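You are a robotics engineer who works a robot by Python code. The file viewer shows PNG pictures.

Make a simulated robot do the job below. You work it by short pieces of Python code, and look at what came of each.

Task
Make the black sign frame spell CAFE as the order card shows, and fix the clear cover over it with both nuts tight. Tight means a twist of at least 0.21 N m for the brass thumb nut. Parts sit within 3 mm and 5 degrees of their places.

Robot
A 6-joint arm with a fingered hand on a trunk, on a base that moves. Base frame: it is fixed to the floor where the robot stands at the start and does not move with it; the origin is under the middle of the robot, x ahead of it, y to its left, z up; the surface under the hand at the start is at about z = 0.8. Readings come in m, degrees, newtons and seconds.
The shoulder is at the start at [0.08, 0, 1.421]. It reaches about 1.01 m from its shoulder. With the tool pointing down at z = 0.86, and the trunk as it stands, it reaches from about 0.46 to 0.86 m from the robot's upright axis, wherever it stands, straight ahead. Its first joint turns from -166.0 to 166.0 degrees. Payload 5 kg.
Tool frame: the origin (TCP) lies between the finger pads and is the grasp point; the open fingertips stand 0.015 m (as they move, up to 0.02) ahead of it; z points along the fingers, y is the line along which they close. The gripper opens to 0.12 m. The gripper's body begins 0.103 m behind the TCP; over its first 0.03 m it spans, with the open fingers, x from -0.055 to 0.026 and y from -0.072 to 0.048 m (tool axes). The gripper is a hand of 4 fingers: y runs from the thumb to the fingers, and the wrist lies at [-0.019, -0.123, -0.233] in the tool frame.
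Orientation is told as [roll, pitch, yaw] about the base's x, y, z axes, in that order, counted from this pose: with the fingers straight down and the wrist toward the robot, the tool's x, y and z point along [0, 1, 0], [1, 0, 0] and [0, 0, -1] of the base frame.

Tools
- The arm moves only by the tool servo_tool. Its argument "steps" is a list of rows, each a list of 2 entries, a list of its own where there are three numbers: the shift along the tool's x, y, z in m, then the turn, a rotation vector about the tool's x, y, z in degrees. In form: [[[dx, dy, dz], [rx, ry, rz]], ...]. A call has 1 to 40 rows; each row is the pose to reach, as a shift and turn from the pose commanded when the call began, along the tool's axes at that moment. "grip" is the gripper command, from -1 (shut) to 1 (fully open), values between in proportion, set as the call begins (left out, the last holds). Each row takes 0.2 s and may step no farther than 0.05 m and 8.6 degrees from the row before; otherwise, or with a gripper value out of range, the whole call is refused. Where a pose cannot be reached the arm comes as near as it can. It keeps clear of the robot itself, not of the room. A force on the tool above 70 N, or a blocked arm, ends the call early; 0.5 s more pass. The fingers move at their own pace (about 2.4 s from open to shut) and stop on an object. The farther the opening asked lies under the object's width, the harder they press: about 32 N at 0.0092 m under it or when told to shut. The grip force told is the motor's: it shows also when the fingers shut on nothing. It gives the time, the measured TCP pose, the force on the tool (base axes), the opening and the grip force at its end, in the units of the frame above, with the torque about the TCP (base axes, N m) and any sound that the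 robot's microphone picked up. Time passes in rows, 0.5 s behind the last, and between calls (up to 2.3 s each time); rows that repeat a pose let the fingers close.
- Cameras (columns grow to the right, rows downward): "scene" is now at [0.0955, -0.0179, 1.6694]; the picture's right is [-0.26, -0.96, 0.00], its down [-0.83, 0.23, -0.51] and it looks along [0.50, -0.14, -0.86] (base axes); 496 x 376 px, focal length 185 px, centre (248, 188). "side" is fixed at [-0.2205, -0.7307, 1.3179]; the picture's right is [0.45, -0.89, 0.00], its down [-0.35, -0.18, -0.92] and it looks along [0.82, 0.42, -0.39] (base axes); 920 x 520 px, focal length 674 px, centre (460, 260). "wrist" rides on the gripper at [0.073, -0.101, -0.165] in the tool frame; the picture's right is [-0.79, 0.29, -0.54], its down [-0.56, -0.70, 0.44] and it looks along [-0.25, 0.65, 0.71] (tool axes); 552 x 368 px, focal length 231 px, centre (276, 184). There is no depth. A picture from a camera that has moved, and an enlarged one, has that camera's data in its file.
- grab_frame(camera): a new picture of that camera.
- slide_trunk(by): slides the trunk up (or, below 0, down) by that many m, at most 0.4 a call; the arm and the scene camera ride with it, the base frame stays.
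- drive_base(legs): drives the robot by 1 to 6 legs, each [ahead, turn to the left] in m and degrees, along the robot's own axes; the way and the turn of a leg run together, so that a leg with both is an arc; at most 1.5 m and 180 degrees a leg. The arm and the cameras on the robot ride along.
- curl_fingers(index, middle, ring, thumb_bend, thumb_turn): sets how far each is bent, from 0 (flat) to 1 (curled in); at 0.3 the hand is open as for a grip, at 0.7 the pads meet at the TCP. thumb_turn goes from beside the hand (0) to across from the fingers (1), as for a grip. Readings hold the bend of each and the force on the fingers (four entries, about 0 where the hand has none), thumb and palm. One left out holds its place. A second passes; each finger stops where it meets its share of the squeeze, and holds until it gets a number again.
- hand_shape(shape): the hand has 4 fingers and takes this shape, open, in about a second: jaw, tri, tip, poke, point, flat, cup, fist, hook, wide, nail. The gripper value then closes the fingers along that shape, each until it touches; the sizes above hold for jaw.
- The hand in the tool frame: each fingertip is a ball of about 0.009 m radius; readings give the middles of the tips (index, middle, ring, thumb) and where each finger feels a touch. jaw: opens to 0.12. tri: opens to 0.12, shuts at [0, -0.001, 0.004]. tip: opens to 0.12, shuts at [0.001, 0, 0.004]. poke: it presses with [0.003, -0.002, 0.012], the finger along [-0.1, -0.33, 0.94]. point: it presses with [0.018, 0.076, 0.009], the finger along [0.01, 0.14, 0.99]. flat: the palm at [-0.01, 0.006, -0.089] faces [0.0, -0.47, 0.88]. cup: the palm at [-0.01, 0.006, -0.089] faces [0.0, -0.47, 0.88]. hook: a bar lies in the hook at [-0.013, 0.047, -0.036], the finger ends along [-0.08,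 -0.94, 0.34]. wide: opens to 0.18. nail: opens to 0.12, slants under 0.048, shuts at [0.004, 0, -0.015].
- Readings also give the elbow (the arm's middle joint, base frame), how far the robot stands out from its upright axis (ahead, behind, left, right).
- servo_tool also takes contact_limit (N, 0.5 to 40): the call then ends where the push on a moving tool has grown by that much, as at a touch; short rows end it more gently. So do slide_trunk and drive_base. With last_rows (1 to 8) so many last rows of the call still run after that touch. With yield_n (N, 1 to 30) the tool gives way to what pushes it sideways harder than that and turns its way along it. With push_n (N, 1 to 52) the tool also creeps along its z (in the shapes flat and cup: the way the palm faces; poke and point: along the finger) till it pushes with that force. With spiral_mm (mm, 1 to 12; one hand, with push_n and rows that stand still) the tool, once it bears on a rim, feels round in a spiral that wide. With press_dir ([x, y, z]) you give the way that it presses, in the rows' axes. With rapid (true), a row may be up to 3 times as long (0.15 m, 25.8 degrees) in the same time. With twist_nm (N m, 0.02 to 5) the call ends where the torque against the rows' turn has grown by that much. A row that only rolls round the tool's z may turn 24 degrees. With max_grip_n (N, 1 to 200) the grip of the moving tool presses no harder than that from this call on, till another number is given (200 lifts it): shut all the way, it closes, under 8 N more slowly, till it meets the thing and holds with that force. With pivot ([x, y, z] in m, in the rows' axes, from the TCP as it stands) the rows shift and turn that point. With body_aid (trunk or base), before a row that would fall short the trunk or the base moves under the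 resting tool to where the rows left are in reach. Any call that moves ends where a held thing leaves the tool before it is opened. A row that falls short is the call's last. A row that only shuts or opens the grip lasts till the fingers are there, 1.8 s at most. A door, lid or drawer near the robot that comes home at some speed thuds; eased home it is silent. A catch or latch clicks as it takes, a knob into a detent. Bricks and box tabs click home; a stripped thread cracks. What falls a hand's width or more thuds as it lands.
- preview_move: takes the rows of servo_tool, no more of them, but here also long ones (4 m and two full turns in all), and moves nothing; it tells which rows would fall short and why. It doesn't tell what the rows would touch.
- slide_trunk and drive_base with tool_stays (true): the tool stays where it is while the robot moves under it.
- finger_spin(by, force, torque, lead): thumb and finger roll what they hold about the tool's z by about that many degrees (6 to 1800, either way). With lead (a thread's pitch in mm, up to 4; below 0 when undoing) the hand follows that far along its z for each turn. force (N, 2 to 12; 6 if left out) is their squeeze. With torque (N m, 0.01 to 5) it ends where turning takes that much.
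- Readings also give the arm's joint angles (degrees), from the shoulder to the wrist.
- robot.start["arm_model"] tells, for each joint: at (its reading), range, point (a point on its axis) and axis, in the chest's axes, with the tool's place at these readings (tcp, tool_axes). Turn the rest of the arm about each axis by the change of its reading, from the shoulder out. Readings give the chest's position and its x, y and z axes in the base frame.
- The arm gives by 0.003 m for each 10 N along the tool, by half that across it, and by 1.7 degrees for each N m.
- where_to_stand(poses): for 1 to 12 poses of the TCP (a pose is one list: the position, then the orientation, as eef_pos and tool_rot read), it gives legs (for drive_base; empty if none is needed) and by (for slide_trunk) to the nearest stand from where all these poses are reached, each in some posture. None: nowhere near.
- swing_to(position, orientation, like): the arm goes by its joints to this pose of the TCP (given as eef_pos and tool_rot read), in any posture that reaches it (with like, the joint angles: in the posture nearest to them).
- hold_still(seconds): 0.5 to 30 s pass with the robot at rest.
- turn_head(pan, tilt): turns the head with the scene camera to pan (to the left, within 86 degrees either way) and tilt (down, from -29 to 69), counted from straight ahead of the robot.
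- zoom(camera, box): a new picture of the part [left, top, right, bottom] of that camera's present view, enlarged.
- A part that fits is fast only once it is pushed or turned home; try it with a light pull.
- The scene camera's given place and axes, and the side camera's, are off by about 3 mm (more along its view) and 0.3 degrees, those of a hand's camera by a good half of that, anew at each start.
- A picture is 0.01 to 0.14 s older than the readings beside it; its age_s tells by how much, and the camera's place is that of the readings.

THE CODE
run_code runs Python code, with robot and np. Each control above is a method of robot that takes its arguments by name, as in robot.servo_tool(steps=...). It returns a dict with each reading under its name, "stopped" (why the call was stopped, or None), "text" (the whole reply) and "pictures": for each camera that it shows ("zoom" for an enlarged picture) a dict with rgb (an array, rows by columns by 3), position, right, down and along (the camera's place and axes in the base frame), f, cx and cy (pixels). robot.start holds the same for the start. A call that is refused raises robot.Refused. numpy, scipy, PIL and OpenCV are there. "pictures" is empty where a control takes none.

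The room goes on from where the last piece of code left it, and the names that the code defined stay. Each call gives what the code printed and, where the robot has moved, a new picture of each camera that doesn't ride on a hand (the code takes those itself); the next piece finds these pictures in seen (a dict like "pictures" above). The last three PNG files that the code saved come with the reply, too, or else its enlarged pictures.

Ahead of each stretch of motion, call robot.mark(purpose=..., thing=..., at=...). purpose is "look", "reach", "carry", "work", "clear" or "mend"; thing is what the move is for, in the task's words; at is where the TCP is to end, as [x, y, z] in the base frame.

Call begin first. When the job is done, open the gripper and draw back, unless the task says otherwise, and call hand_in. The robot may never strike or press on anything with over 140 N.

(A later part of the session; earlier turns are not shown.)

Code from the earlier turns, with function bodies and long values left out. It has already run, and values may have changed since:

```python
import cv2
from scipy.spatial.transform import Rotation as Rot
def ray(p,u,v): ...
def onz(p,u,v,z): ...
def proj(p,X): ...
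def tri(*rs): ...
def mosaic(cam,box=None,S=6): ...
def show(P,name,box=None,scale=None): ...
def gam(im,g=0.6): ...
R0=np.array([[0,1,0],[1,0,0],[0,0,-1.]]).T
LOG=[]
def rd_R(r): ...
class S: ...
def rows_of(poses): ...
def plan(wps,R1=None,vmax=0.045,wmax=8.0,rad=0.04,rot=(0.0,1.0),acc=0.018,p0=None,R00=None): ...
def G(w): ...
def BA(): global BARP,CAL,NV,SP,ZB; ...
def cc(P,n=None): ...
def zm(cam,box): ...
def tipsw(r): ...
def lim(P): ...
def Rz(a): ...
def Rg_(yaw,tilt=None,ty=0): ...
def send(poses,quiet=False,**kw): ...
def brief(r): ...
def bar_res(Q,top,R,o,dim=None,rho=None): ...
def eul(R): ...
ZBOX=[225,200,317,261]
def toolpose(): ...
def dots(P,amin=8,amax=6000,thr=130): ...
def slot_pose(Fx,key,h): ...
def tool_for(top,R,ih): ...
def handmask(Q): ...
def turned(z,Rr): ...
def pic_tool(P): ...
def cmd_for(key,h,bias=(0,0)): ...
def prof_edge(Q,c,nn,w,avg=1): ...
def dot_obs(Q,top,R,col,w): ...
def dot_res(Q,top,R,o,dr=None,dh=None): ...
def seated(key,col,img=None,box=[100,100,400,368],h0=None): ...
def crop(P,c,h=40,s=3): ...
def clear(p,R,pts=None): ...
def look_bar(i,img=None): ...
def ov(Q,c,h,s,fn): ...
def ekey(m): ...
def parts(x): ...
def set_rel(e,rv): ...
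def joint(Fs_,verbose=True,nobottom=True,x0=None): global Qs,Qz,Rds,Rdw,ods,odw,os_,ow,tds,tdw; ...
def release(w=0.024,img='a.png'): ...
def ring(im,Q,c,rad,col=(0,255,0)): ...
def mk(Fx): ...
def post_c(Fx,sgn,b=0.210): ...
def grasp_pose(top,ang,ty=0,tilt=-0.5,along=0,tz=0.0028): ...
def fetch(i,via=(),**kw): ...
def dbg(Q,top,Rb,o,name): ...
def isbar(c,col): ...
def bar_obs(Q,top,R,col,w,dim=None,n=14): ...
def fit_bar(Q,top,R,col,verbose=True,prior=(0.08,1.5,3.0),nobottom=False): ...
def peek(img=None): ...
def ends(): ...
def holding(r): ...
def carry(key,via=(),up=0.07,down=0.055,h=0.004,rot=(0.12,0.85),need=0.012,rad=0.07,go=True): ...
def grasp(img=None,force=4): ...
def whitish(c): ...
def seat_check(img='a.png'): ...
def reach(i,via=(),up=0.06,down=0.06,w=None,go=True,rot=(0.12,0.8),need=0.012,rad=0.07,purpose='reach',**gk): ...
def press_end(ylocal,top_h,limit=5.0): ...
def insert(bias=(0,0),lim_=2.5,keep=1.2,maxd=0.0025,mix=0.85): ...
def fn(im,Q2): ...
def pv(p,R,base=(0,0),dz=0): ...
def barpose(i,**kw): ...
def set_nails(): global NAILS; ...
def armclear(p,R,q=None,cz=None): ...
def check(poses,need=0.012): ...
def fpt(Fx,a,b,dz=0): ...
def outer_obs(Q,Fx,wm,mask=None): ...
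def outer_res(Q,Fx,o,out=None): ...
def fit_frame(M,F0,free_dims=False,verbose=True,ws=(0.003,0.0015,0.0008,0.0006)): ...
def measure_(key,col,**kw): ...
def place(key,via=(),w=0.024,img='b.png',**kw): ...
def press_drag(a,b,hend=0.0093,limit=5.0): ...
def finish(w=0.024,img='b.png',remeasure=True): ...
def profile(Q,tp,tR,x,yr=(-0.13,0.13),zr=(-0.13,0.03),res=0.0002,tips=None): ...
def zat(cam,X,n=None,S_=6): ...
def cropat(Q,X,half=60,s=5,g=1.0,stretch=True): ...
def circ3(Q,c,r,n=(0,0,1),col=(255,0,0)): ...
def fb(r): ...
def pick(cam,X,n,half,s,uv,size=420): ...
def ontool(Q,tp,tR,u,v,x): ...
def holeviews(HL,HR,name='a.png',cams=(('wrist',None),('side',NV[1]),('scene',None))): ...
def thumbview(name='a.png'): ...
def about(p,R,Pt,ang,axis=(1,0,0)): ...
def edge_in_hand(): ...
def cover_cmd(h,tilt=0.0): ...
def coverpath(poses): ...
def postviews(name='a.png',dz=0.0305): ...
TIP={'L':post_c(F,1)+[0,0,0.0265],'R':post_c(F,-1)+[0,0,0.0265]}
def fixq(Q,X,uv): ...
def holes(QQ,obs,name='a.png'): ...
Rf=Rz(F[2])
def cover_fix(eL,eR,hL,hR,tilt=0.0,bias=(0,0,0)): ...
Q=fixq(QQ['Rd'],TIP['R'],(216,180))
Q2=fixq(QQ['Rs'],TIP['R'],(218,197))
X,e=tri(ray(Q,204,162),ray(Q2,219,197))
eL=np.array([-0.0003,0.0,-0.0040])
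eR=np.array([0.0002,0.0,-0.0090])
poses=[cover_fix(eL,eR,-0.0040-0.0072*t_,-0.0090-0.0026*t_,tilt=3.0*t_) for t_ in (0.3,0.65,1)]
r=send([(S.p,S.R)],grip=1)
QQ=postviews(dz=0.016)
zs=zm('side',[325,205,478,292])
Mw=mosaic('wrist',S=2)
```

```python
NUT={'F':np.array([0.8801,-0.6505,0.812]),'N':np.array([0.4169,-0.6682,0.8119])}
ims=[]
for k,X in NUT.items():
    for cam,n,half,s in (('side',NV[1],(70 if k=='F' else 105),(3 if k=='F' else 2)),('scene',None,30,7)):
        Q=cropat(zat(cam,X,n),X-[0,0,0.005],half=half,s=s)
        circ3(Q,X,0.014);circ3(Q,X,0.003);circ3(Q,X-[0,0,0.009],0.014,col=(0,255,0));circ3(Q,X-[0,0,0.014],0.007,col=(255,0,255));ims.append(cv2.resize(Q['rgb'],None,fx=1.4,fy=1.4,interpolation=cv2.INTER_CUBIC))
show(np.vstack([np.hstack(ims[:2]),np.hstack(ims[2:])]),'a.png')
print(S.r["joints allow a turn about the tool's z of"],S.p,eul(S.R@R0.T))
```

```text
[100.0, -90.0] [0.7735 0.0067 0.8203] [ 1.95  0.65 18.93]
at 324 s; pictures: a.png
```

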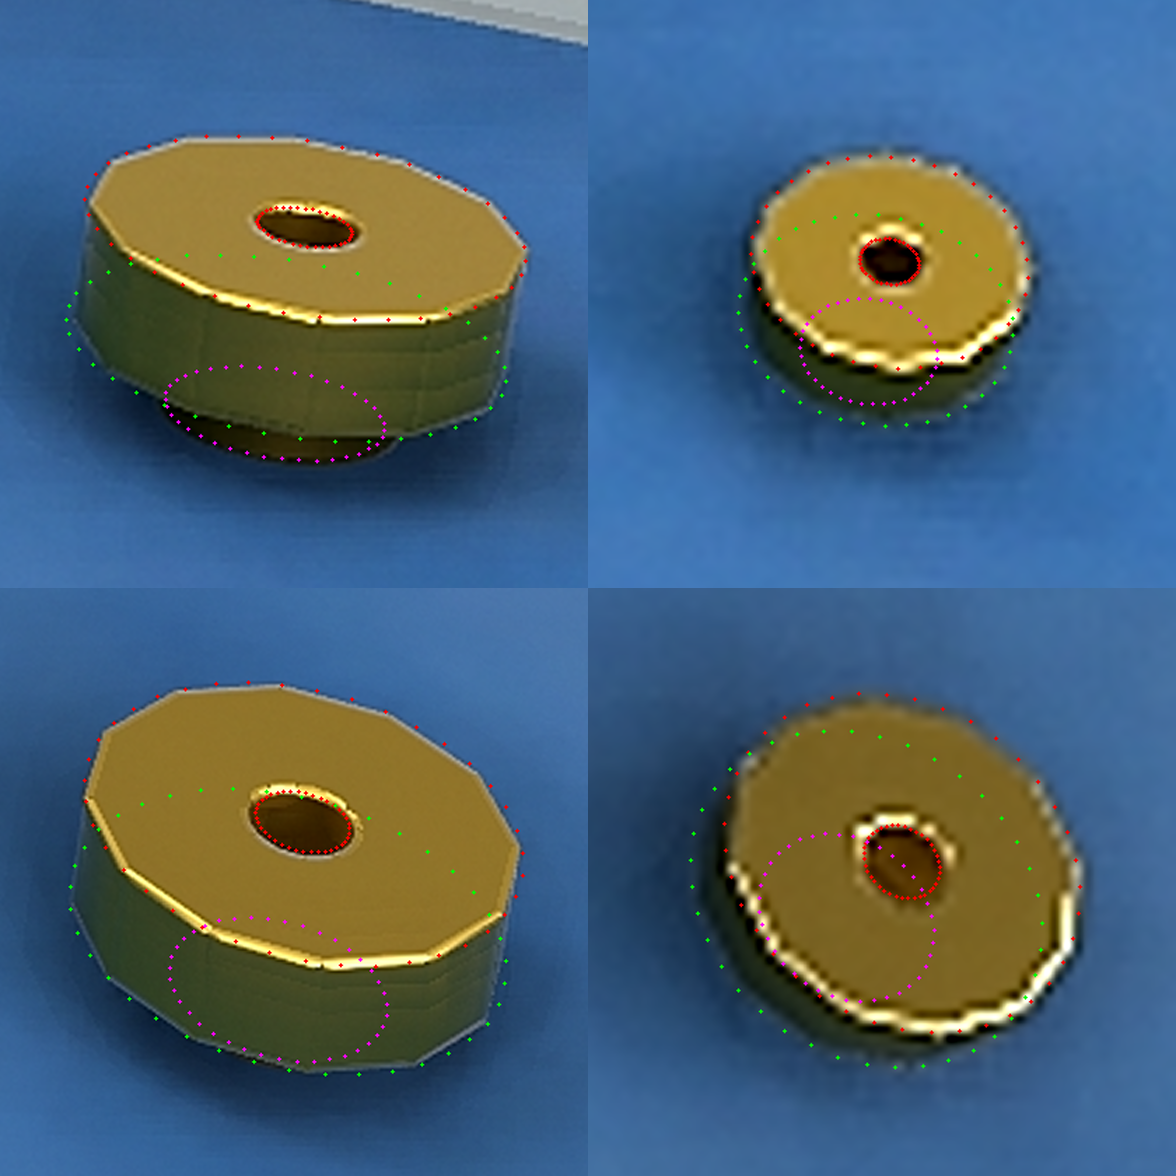

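```python
import inspect
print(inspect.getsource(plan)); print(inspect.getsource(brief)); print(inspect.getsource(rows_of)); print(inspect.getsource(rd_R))
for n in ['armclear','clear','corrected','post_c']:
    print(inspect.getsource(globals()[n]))
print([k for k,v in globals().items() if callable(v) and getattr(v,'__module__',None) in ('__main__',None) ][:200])
A=mosaic('side',S=2);show(A,'a.png')
B=mosaic('scene',S=3);show(B,'b.png')
C_=mosaic('wrist',S=2);show(C_,'c.png')
```

```text
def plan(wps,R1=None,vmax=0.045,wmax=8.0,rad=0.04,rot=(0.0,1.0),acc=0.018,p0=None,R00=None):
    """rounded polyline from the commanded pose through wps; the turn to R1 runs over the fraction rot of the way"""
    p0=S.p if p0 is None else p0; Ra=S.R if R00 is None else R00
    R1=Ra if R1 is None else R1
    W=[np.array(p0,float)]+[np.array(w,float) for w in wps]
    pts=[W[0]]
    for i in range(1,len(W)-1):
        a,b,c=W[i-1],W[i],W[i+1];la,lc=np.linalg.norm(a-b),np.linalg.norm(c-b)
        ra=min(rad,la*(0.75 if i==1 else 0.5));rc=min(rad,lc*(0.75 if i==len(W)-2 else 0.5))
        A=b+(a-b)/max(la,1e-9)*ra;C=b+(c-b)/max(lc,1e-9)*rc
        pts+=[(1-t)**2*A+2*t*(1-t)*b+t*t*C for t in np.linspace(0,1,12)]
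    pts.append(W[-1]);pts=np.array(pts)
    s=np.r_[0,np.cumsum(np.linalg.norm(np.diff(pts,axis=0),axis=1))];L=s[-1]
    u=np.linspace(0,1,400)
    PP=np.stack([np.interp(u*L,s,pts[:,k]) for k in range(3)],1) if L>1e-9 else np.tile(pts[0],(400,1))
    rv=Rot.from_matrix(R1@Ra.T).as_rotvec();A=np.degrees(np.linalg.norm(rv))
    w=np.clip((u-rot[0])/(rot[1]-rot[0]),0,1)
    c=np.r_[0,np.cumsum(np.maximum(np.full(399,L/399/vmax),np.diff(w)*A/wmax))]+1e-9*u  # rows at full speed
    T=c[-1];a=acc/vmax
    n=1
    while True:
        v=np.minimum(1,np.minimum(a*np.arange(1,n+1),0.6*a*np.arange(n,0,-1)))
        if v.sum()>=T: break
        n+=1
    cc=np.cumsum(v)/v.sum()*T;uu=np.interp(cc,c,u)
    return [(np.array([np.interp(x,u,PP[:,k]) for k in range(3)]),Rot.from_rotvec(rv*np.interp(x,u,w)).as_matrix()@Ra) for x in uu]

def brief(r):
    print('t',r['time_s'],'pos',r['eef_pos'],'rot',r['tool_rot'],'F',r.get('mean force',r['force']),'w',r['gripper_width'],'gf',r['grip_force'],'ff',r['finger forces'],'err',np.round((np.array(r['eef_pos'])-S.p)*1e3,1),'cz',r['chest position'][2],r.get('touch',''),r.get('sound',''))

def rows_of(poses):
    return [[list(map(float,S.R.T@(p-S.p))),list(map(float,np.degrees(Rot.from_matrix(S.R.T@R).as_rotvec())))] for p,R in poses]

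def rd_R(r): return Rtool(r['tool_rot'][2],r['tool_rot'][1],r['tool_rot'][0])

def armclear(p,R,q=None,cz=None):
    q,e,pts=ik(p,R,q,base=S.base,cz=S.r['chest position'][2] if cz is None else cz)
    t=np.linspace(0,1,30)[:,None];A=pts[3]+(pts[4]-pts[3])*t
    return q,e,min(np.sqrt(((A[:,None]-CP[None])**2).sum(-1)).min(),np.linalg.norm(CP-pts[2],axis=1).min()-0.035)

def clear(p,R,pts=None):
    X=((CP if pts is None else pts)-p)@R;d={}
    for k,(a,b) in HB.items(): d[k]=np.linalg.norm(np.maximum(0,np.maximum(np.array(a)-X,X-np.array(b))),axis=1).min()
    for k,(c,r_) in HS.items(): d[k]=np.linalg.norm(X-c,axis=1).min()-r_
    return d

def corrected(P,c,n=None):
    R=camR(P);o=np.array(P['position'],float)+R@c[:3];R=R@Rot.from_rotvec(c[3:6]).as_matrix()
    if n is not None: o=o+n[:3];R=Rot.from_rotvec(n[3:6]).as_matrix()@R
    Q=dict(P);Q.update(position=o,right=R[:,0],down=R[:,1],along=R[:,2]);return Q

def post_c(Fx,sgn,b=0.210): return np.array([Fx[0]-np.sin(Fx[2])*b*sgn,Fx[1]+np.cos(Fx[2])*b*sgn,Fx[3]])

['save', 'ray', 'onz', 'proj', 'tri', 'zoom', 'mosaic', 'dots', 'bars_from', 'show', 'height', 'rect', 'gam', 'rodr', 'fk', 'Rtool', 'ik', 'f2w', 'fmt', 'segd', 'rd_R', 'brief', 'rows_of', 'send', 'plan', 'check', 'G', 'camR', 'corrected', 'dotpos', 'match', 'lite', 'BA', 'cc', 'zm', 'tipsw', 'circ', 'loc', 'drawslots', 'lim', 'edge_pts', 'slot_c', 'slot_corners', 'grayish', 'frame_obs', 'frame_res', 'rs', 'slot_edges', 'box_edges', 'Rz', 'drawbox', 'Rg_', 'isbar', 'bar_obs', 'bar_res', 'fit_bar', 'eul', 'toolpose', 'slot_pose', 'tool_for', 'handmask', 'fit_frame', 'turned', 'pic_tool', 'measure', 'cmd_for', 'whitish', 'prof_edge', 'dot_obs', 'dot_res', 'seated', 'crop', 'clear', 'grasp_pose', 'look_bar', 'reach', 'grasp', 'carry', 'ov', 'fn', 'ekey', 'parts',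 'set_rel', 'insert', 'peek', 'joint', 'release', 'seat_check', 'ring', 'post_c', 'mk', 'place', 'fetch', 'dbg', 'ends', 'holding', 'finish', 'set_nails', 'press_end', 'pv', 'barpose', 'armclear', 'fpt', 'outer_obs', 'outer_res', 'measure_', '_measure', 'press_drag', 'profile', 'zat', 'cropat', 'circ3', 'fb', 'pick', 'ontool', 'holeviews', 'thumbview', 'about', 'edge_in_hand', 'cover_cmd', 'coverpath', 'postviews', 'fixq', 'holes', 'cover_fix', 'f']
at 324 s; pictures: a.png, b.png, c.png
```

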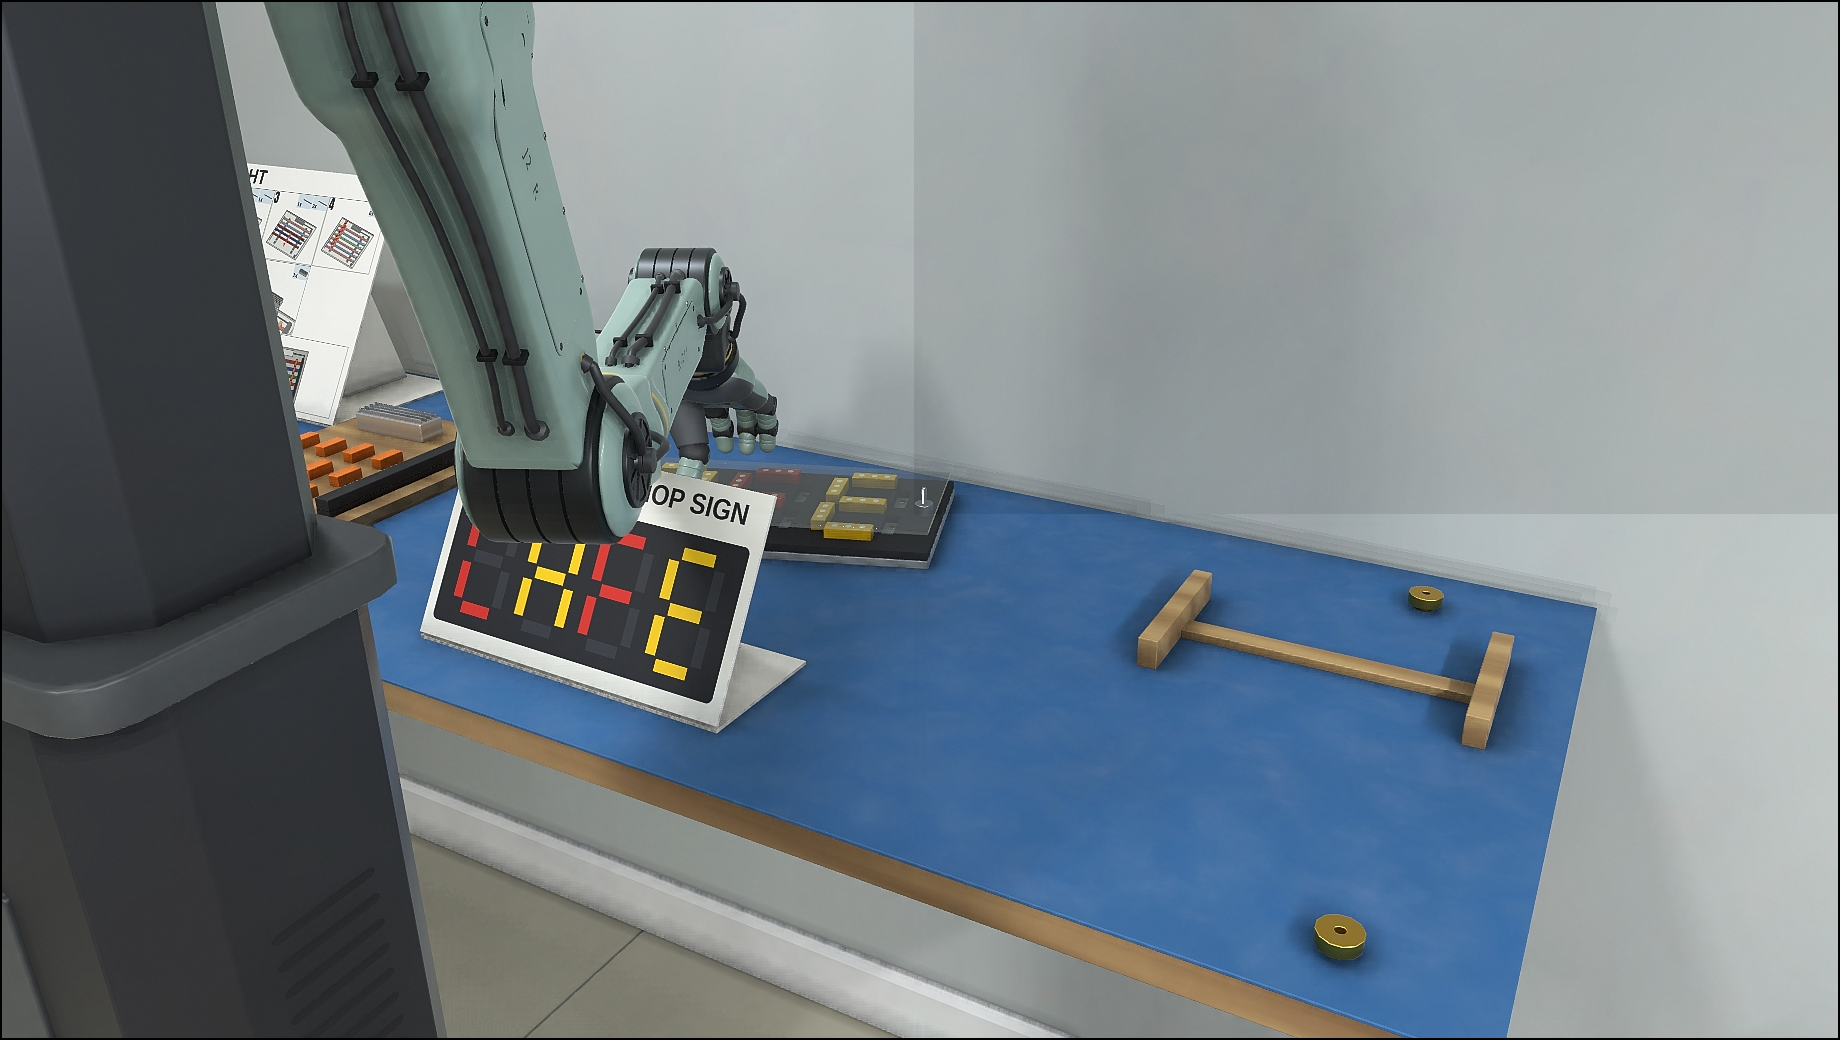

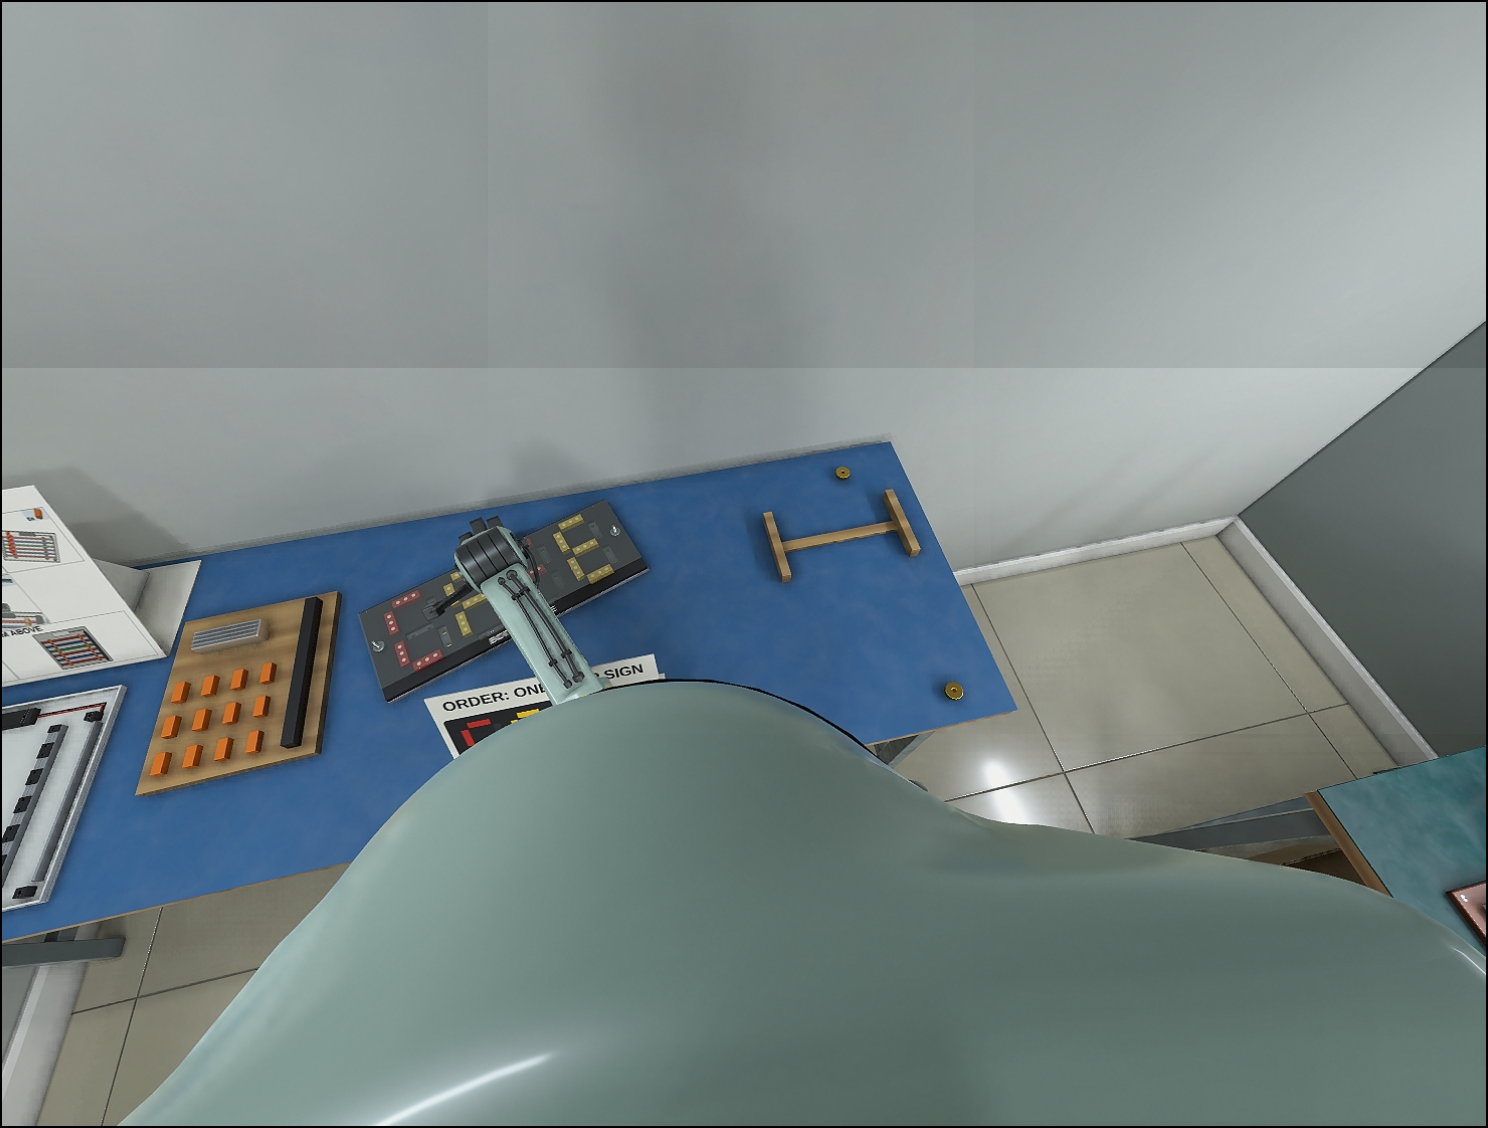

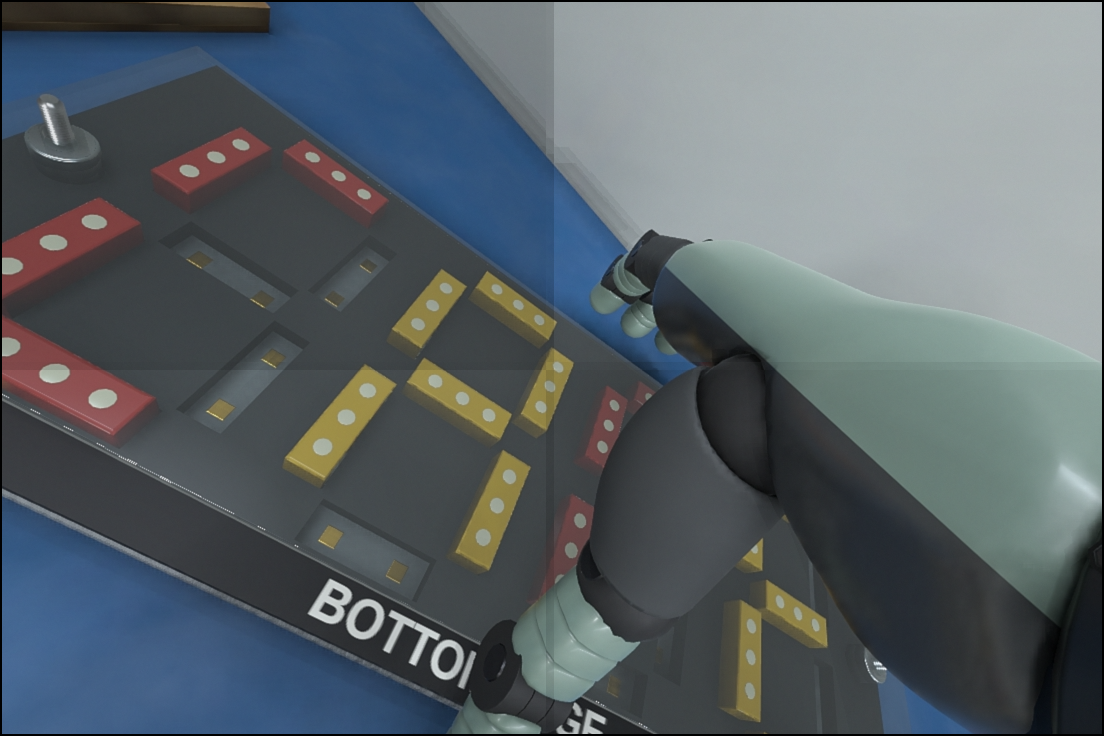

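```python
tgt=S.p+[0,0,0.06]
poses=plan([tgt],Rg_(17,-1),rot=(0.4,1.0))
assert check(poses)
robot.mark(purpose='clear',thing='clear cover',at=list(map(float,tgt)))
r=send(poses);assert not r['stopped']
robot.mark(purpose='reach',thing='brass thumb nut',at=[0.880,-0.6505,0.816])
r=robot.hand_shape(shape='tip');S.r=r;fb(r)
QF=cropat(zat('side',NUT['F'],NV[1]),NUT['F'],half=70,s=5);QN=cropat(zat('side',NUT['N'],NV[1]),NUT['N'],half=110,s=3)
show(QF,'a.png');show(QN,'b.png')
```

```text
rows 4 ik 0.0000 forearm-card 0.087 hand-card 0.097 cam j6min -71 j4min 83 dq 3 every row is in reach
t 324.9 pos [0.7729, 0.0057, 0.8825] rot [0.1, -0.6, 17.0] F [0.1, -0.3, -0.2] w 0.1792 gf 0.0 ff [0.0, 0.1, 0.0, 0.0, 0.0, 0.1] err [-0.6 -1.   2.2] cz 1.4148  
{'time_s': 325.8, 'eef_pos': [0.773, 0.0055, 0.8824], 'tool_rot': [0.1, -0.6, 17.0], 'force': [-0.3, 0.1, 0.1], 'mean force': None, 'torque': [-0.01, -0.03, 0.01], 'gripper_width': 0.1133, 'grip_force': 0.1, 'bend': [0.3, 0.91, 0.92, 0.27, 0.98], 'finger forces': [0.0, 0.0, 0.1, 0.0, 0.1, 0.0], 'fingertips': [[0.0, 0.0689, 0.0025], [-0.0128, -0.0036, -0.0508], [-0.0326, -0.0074, -0.0598], [0.0005, -0.0713, 0.0022]], 'touch': None, 'stopped': None}
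at 327 s; pictures: scene, side, a.png, b.png
```

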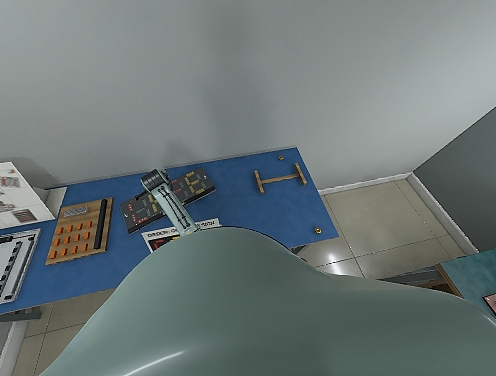

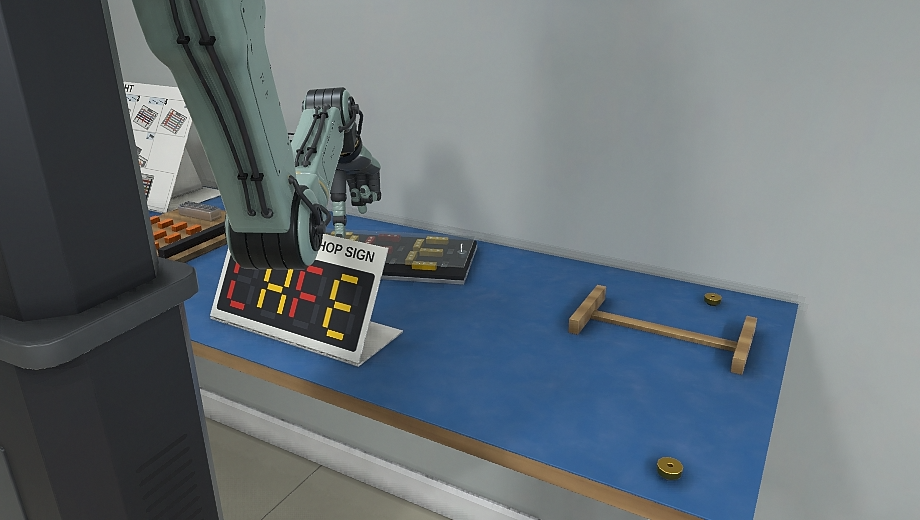

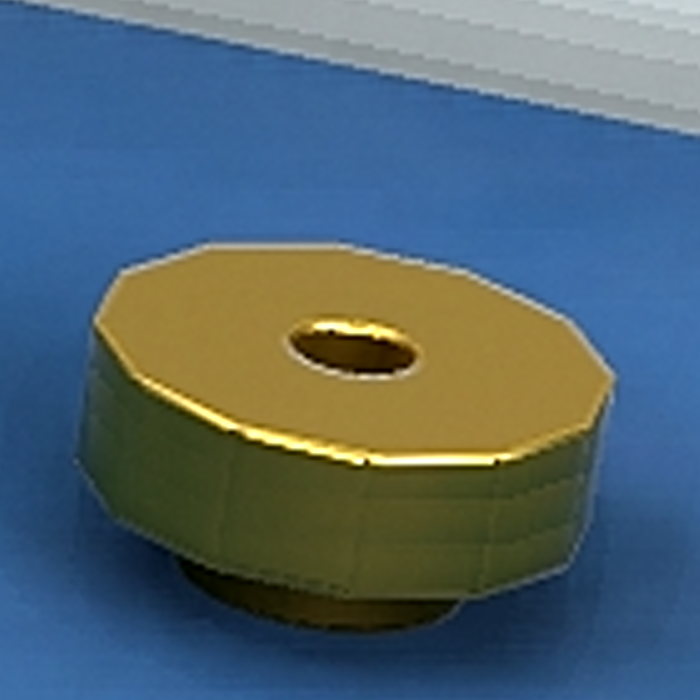

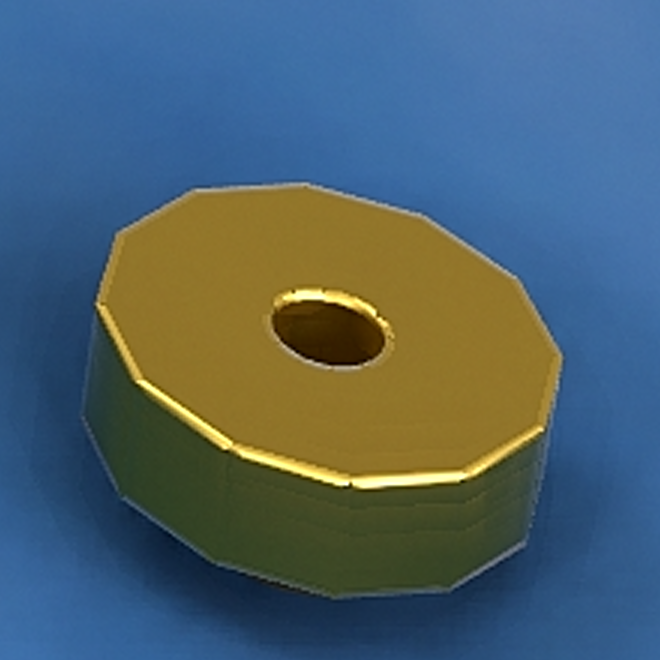

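```python
cF=[(205,246),(342,246),(468,272),(570,320),(615,378),(588,430),(498,463),(365,461),(234,431),(135,378),(95,322),(122,272)]
cN=[(192,189),(308,184),(426,214),(518,278),(562,357),(543,430),(464,479),(350,485),(230,447),(138,381),(98,304),(116,233)]
PH={}
for k,Q,cs in (('F',QF,cF),('N',QN,cN)):
    X=np.array([onz(Q,u,v,NUT[k][2]) for u,v in cs]);c=X.mean(0);d=X-c
    a=np.arctan2(d[:,1],d[:,0]);ph=np.degrees(np.angle(np.exp(12j*a).mean()))/12
    PH[k]=ph;print(k,c,np.round(np.linalg.norm(d,axis=1)*1e3,1),'corner phase',ph,'flat normals',ph+15,ph-15,ph-45)
```

```text
F [ 0.88   -0.6506  0.812 ] [14.  14.1 14.2 14.2 14.  14.  14.5 14.4 14.2 13.8 13.8 14. ] corner phase 11.076508165267304 flat normals 26.076508165267306 -3.9234918347326957 -33.923491834732694
N [ 0.4168 -0.6681  0.8119] [14.1 14.  14.2 14.1 14.  14.  14.2 14.2 13.9 13.8 13.8 14.1] corner phase -13.848797451081724 flat normals 1.1512025489182758 -28.848797451081722 -58.84879745108172
at 327 s; pictures: none, as the robot has not moved
```

```python
for p,R,r_ in LOG[-8:]:
    print(r_['time_s'],np.round((np.array(r_['eef_pos'])-p)*1e3,1),np.round(np.degrees(Rot.from_matrix(rd_R(r_)@R.T).as_rotvec()),2),r_['force'],r_['stopped'])
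print(np.round((np.array(S.r['eef_pos'])-S.p)*1e3,1),np.round(np.degrees(Rot.from_matrix(rd_R(S.r)@S.R.T).as_rotvec()),2))
z=zm('wrist',ZBOX);tp,tR=pic_tool(z);print(np.round((tp-S.p)*1e3,1),np.round(np.degrees(Rot.from_matrix(tR@S.R.T).as_rotvec()),2))
print('older');
for p,R,r_ in LOG[40:140:10]:
    print(r_['time_s'],np.round((np.array(r_['eef_pos'])-p)*1e3,1),np.round(np.degrees(Rot.from_matrix(rd_R(r_)@R.T).as_rotvec()),2))
```

```text
313.2 [-0.2 -0.1 -1.2] [0.3  0.3  0.12] [0.0, 0.5, -3.2] None
318.2 [-1.2 -0.9 -0.5] [0.19 0.2  0.07] [0.0, -0.4, -3.2] None
318.9 [-0.6 -0.7  1.1] [-0.05  0.35 -0.03] [0.1, -0.1, -3.1] None
320.2 [-0.9 -0.7  0.6] [ 0.18  0.54 -0.1 ] [1.2, 0.7, -2.8] None
321.1 [-1.  -0.2  0.8] [0.02 0.18 0.01] [0.7, -1.1, -2.3] None
322.1 [-1.  -0.7  1. ] [ 0.31  0.16 -0.04] [0.1, 0.7, -2.9] None
323.7 [-0.8 -0.2  1.8] [0.31 0.16 0.06] [-0.4, 1.1, -0.4] None
324.9 [-0.6 -1.   2.2] [-0.02  0.41  0.  ] [0.1, -0.3, -0.2] None
[-0.5 -1.2  2.1] [-0.02  0.41  0.  ]
[-0.9 -0.6  1.1] [-0.18  0.39 -0.1 ]
older
85.0 [ 1.4 -0.2  0.7] [0.   0.07 0.1 ]
109.3 [ 0.1 -0.4  1.3] [ 0.14 -0.01 -0.11]
131.1 [ 1.1  0.6 -0. ] [-0.01 -0.1  -0.05]
155.0 [-0.8  0.9  0.1] [-0.09  0.1  -0.06]
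175.4 [-1.   0.6  1.1] [-0.21 -0.06 -0.2 ]
210.0 [-0.9  1.1 -0.1] [-0.13 -0.12  0.1 ]
235.8 [ 0.8 -0.6  0.9] [ 0.04 -0.09  0.14]
261.1 [ 0.6 -0.1  0.9] [ 0.18 -0.22  0.26]
285.3 [0. 0. 0.] [0. 0. 0.]
301.3 [ 0.6 -1.2  0.2] [0.1  0.2  0.32]
at 329 s; pictures: 1799_zoom.png
```

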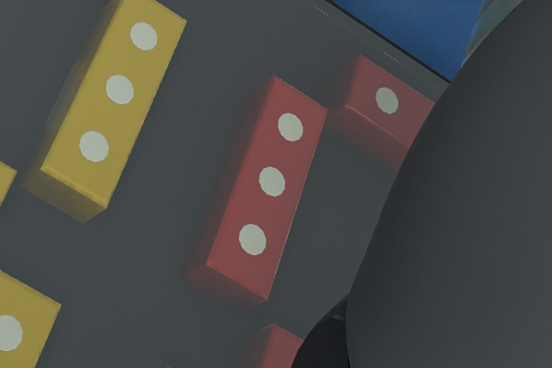

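```python
S.R=Rot.from_rotvec(np.radians([0.08,0.28,0.0])).as_matrix()@S.R;S.p=S.p+[-0.0008,-0.0006,0.001];S.off=np.zeros(3)
def nut_pose(top,yaw,tilt=-0.5,tz=0.0043):
    Rg=Rg_(yaw,tilt);return np.array(top)-Rg@np.array([0.0005,-0.0003,tz]),Rg
pg,Rg=nut_pose(NUT['F'],-33.9-2.0)
ph=pg+[0,0,0.012]
poses=plan([pg+[-0.004,0.0,0.075],ph],Rg,rad=0.09,rot=(0.05,0.8))
ok=check(poses);print(np.round([p for p,R in poses],4)[-9:])
assert ok
robot.mark(purpose='reach',thing='brass thumb nut',at=list(map(float,pg)))
r=send(poses,grip=G(0.042));fb(r)
z=zm('wrist',ZBOX);Q=cc(z);Q['rgb']=Q['rgb'].copy();circ3(Q,NUT['F'],0.014);circ3(Q,NUT['F'],0.003);show(Q,'a.png',scale=2)
```

```text
rows 19 ik 0.0000 forearm-card 0.103 hand-card 0.122 cam j6min -73 j4min 31 dq 10 every row is in reach
[[ 0.8399 -0.4214  0.8878]
 [ 0.8465 -0.4634  0.8884]
 [ 0.8531 -0.5053  0.8891]
 [ 0.8597 -0.5472  0.8897]
 [ 0.8664 -0.5891  0.889 ]
 [ 0.8731 -0.6279  0.8795]
 [ 0.8777 -0.6485  0.8585]
 [ 0.8794 -0.6511  0.8385]
 [ 0.88   -0.6511  0.8283]]
t 335.8 pos [0.8814, -0.6512, 0.8272] rot [-0.2, -0.3, -35.5] F [-0.1, 0.4, -0.3] w 0.0414 gf 0.0 ff [0.0, 0.0, 0.0, 0.0, 0.0, 0.0] err [ 1.4 -0.1 -1.1] cz 1.4148  
{'time_s': 335.8, 'eef_pos': [0.8814, -0.6512, 0.8272], 'tool_rot': [-0.2, -0.3, -35.5], 'force': [-0.1, 0.4, -0.3], 'mean force': None, 'torque': [0.01, 0.01, -0.02], 'gripper_width': 0.0414, 'grip_force': 0.0, 'bend': [0.55, 0.93, 0.95, 0.57, 1.0], 'finger forces': [0.0, 0.0, 0.0, 0.0, 0.0, 0.0], 'fingertips': [[0.0002, 0.03, 0.0042], [-0.0111, -0.0039, -0.056], [-0.032, -0.0091, -0.0647], [0.0003, -0.0312, 0.0034]], 'touch': None, 'stopped': None}
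at 336 s; pictures: scene, side, a.png
```

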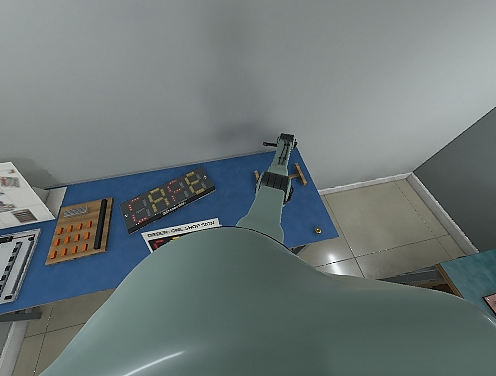

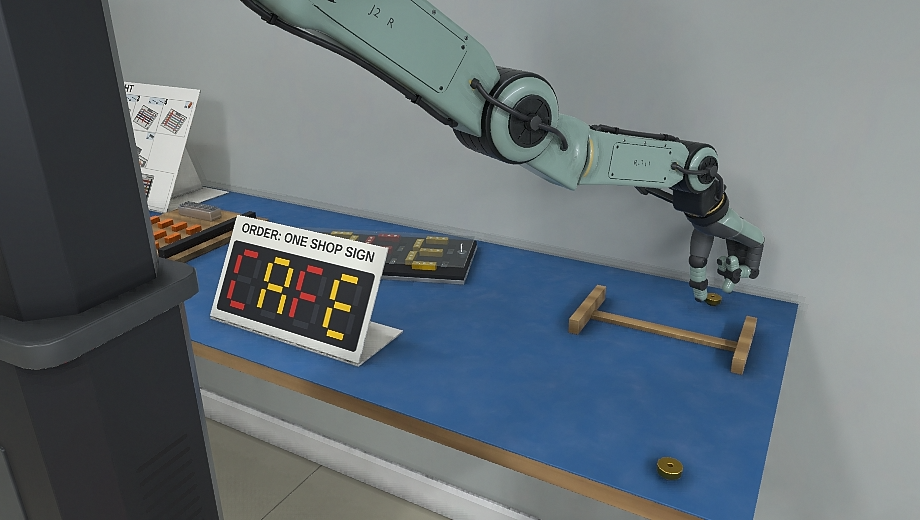

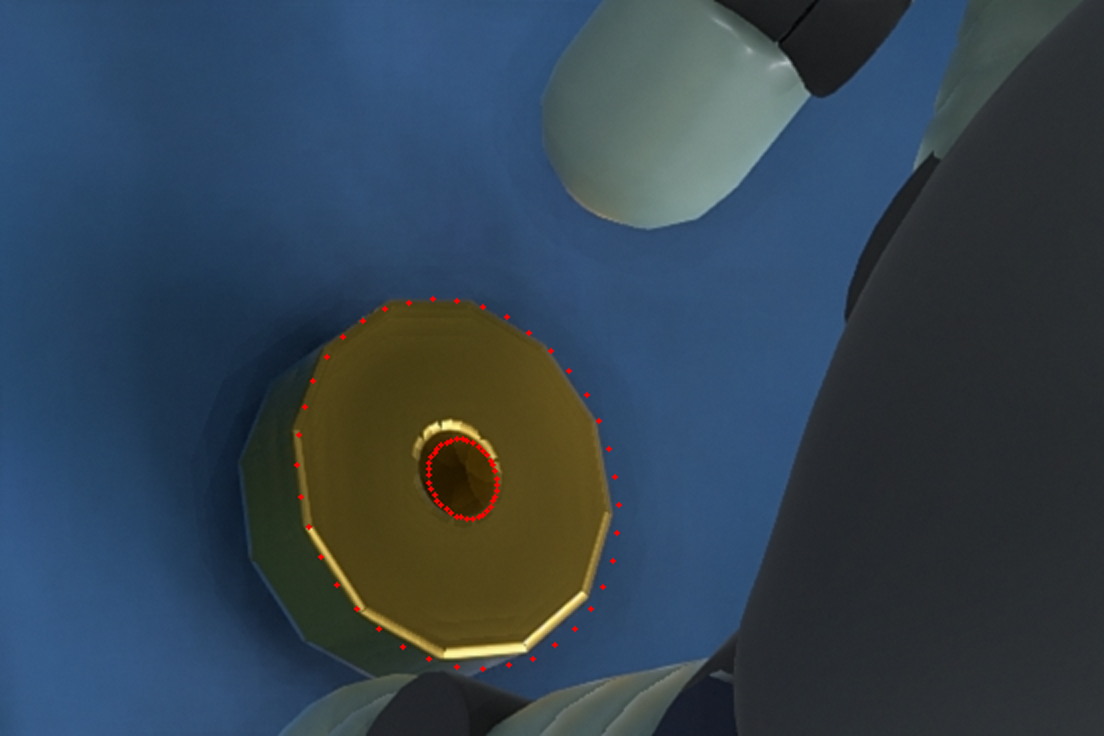

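```python
from scipy.optimize import least_squares
def nutpts(x,R_=0.01405,dz=0):
    Rn=Rot.from_rotvec([x[3],x[4],0]).as_matrix()@Rz(x[5]);a=np.radians(30*np.arange(12))
    return x[:3]+np.c_[R_*np.cos(a),R_*np.sin(a),np.full(12,-dz)]@Rn.T,Rn
def fit_nut(Q,cs,x0,sc=2,low=(),pt=(0.01,0.2),H=0.0087):
    cs=np.array(cs,float)/sc;low=np.array(low,float).reshape(-1,2)/sc;x0=np.array(x0,float)
    def res(x):
        U=proj(Q,nutpts(x)[0]);V=proj(Q,nutpts(x,dz=H)[0]);out=[]
        for W_,cc_ in ((U,cs),(V,low)):
            for c in cc_:
                d=W_-c;out+=list(d[np.argmin((d**2).sum(1))]/0.7)
        return np.r_[out,(x[2]-x0[2])/pt[0],(x[3:5]-x0[3:5])/pt[1]]
    s=least_squares(res,x0,x_scale=[1e-3]*3+[0.03]*3);cov=np.linalg.inv(s.jac.T@s.jac)
    print('nut',np.round(s.x[:3],4),'tilt',np.round(np.degrees(s.x[3:5]),2),'phase',round(np.degrees(s.x[5]),1),'rms',round(np.sqrt((s.fun**2).mean()),2),'sd',np.round(np.sqrt(np.diag(cov))*([1e3]*3+[57.3]*3),2));return s.x
def drawnut(Q,x,col=(255,0,0)):
    for dz,c in ((0,col),(0.0087,(0,255,0))):
        for u in proj(Q,nutpts(x,dz=dz)[0]): cv2.circle(Q['rgb'],(int(round(u[0]-0.5)),int(round(u[1]-0.5))),1,c,-1)
Q=cc(z);tp,tR=pic_tool(z)
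cs=[(387,301),(470,301),(546,344),(597,424),(611,514),(587,598),(526,652),(443,657),(361,609),(309,527),(294,432),(323,348)]
low=[(239,466),(251,558),(304,639),(268,383)]
x=fit_nut(Q,cs,np.r_[NUT['F'],0,0,np.radians(11)],low=low,pt=(0.01,0.003))
print('tp',tp,'nut in tool',tR.T@(x[:3]-tp))
Qs=cropat(zat('side',NUT['F'],NV[1]),NUT['F']+[0,0,0.005],half=130,s=3)
for t in tipsw(r)[[0,3]]: circ3(Qs,t,0.009,n=ray(Qs,*proj(Qs,t))[1])
circ3(Qs,NUT['F'],0.014,col=(0,255,0));show(Qs,'b.png')
```

```text
nut [ 0.881  -0.6512  0.8102] tilt [0.03 0.17] phase 11.5 rms 1.19 sd [0.08 0.23 0.37 0.15 0.15 0.13]
tp [ 0.881  -0.6516  0.8274] nut in tool [ 0.0004 -0.0004  0.0171]
at 336 s; pictures: b.png
```

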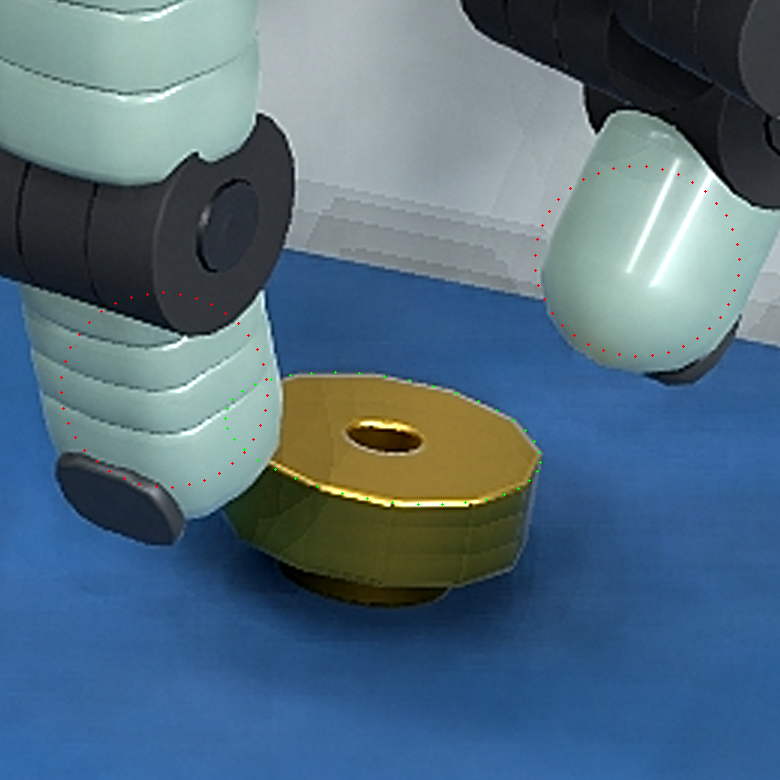

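```python
d=S.R@np.array([0.0002,-0.0004,0.0116])
poses=[(S.p+d*f,S.R) for f in (0.6,0.93,1.0)]
r=send(poses)
assert abs(r['force'][2])<2
r=send([(S.p,S.R)],grip=-1,max_grip_n=6);fb(r)
z=zm('wrist',ZBOX);Q=cc(z);show(Q,'a.png',scale=2)
Qs=cropat(zat('side',NUT['F'],NV[1]),NUT['F']+[0,0,0.0],half=130,s=3);circ3(Qs,NUT['F'],0.014,col=(0,255,0));show(Qs,'b.png')
```

```text
t 336.5 pos [0.8814, -0.6505, 0.8158] rot [-0.1, -0.3, -35.5] F [-0.4, -0.2, -0.6] w 0.0414 gf 0.0 ff [0.1, 0.0, 0.0, 0.0, 0.0, 0.0] err [ 1.5  0.2 -0.9] cz 1.4148  
t 338.2 pos [0.8812, -0.6506, 0.8154] rot [-0.2, -0.3, -35.5] F [-0.25, 0.24, 0.12] w 0.0259 gf 6.0 ff [5.1, 0.1, 0.1, 0.1, 5.1, 0.0] err [ 1.3  0.1 -1.3] cz 1.4148 [[0.0011, 0.0148, 0.0034], None, None, [-0.0011, -0.0103, 0.0032]] 
{'time_s': 338.2, 'eef_pos': [0.8812, -0.6506, 0.8154], 'tool_rot': [-0.2, -0.3, -35.5], 'force': [-0.3, 0.5, -0.4], 'mean force': [-0.25, 0.24, 0.12], 'torque': [0.0, 0.03, -0.02], 'gripper_width': 0.0259, 'grip_force': 6.0, 'bend': [0.61, 0.97, 0.98, 0.63, 1.0], 'finger forces': [5.1, 0.1, 0.1, 0.1, 5.1, 0.0], 'fingertips': [[0.0016, 0.022, 0.0039], [-0.0105, -0.0034, -0.062], [-0.0321, -0.0078, -0.0721], [0.0, -0.0188, 0.0032]], 'touch': [[0.0011, 0.0148, 0.0034], None, None, [-0.0011, -0.0103, 0.0032]], 'stopped': None}
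at 338 s; pictures: scene, side, a.png, b.png
```

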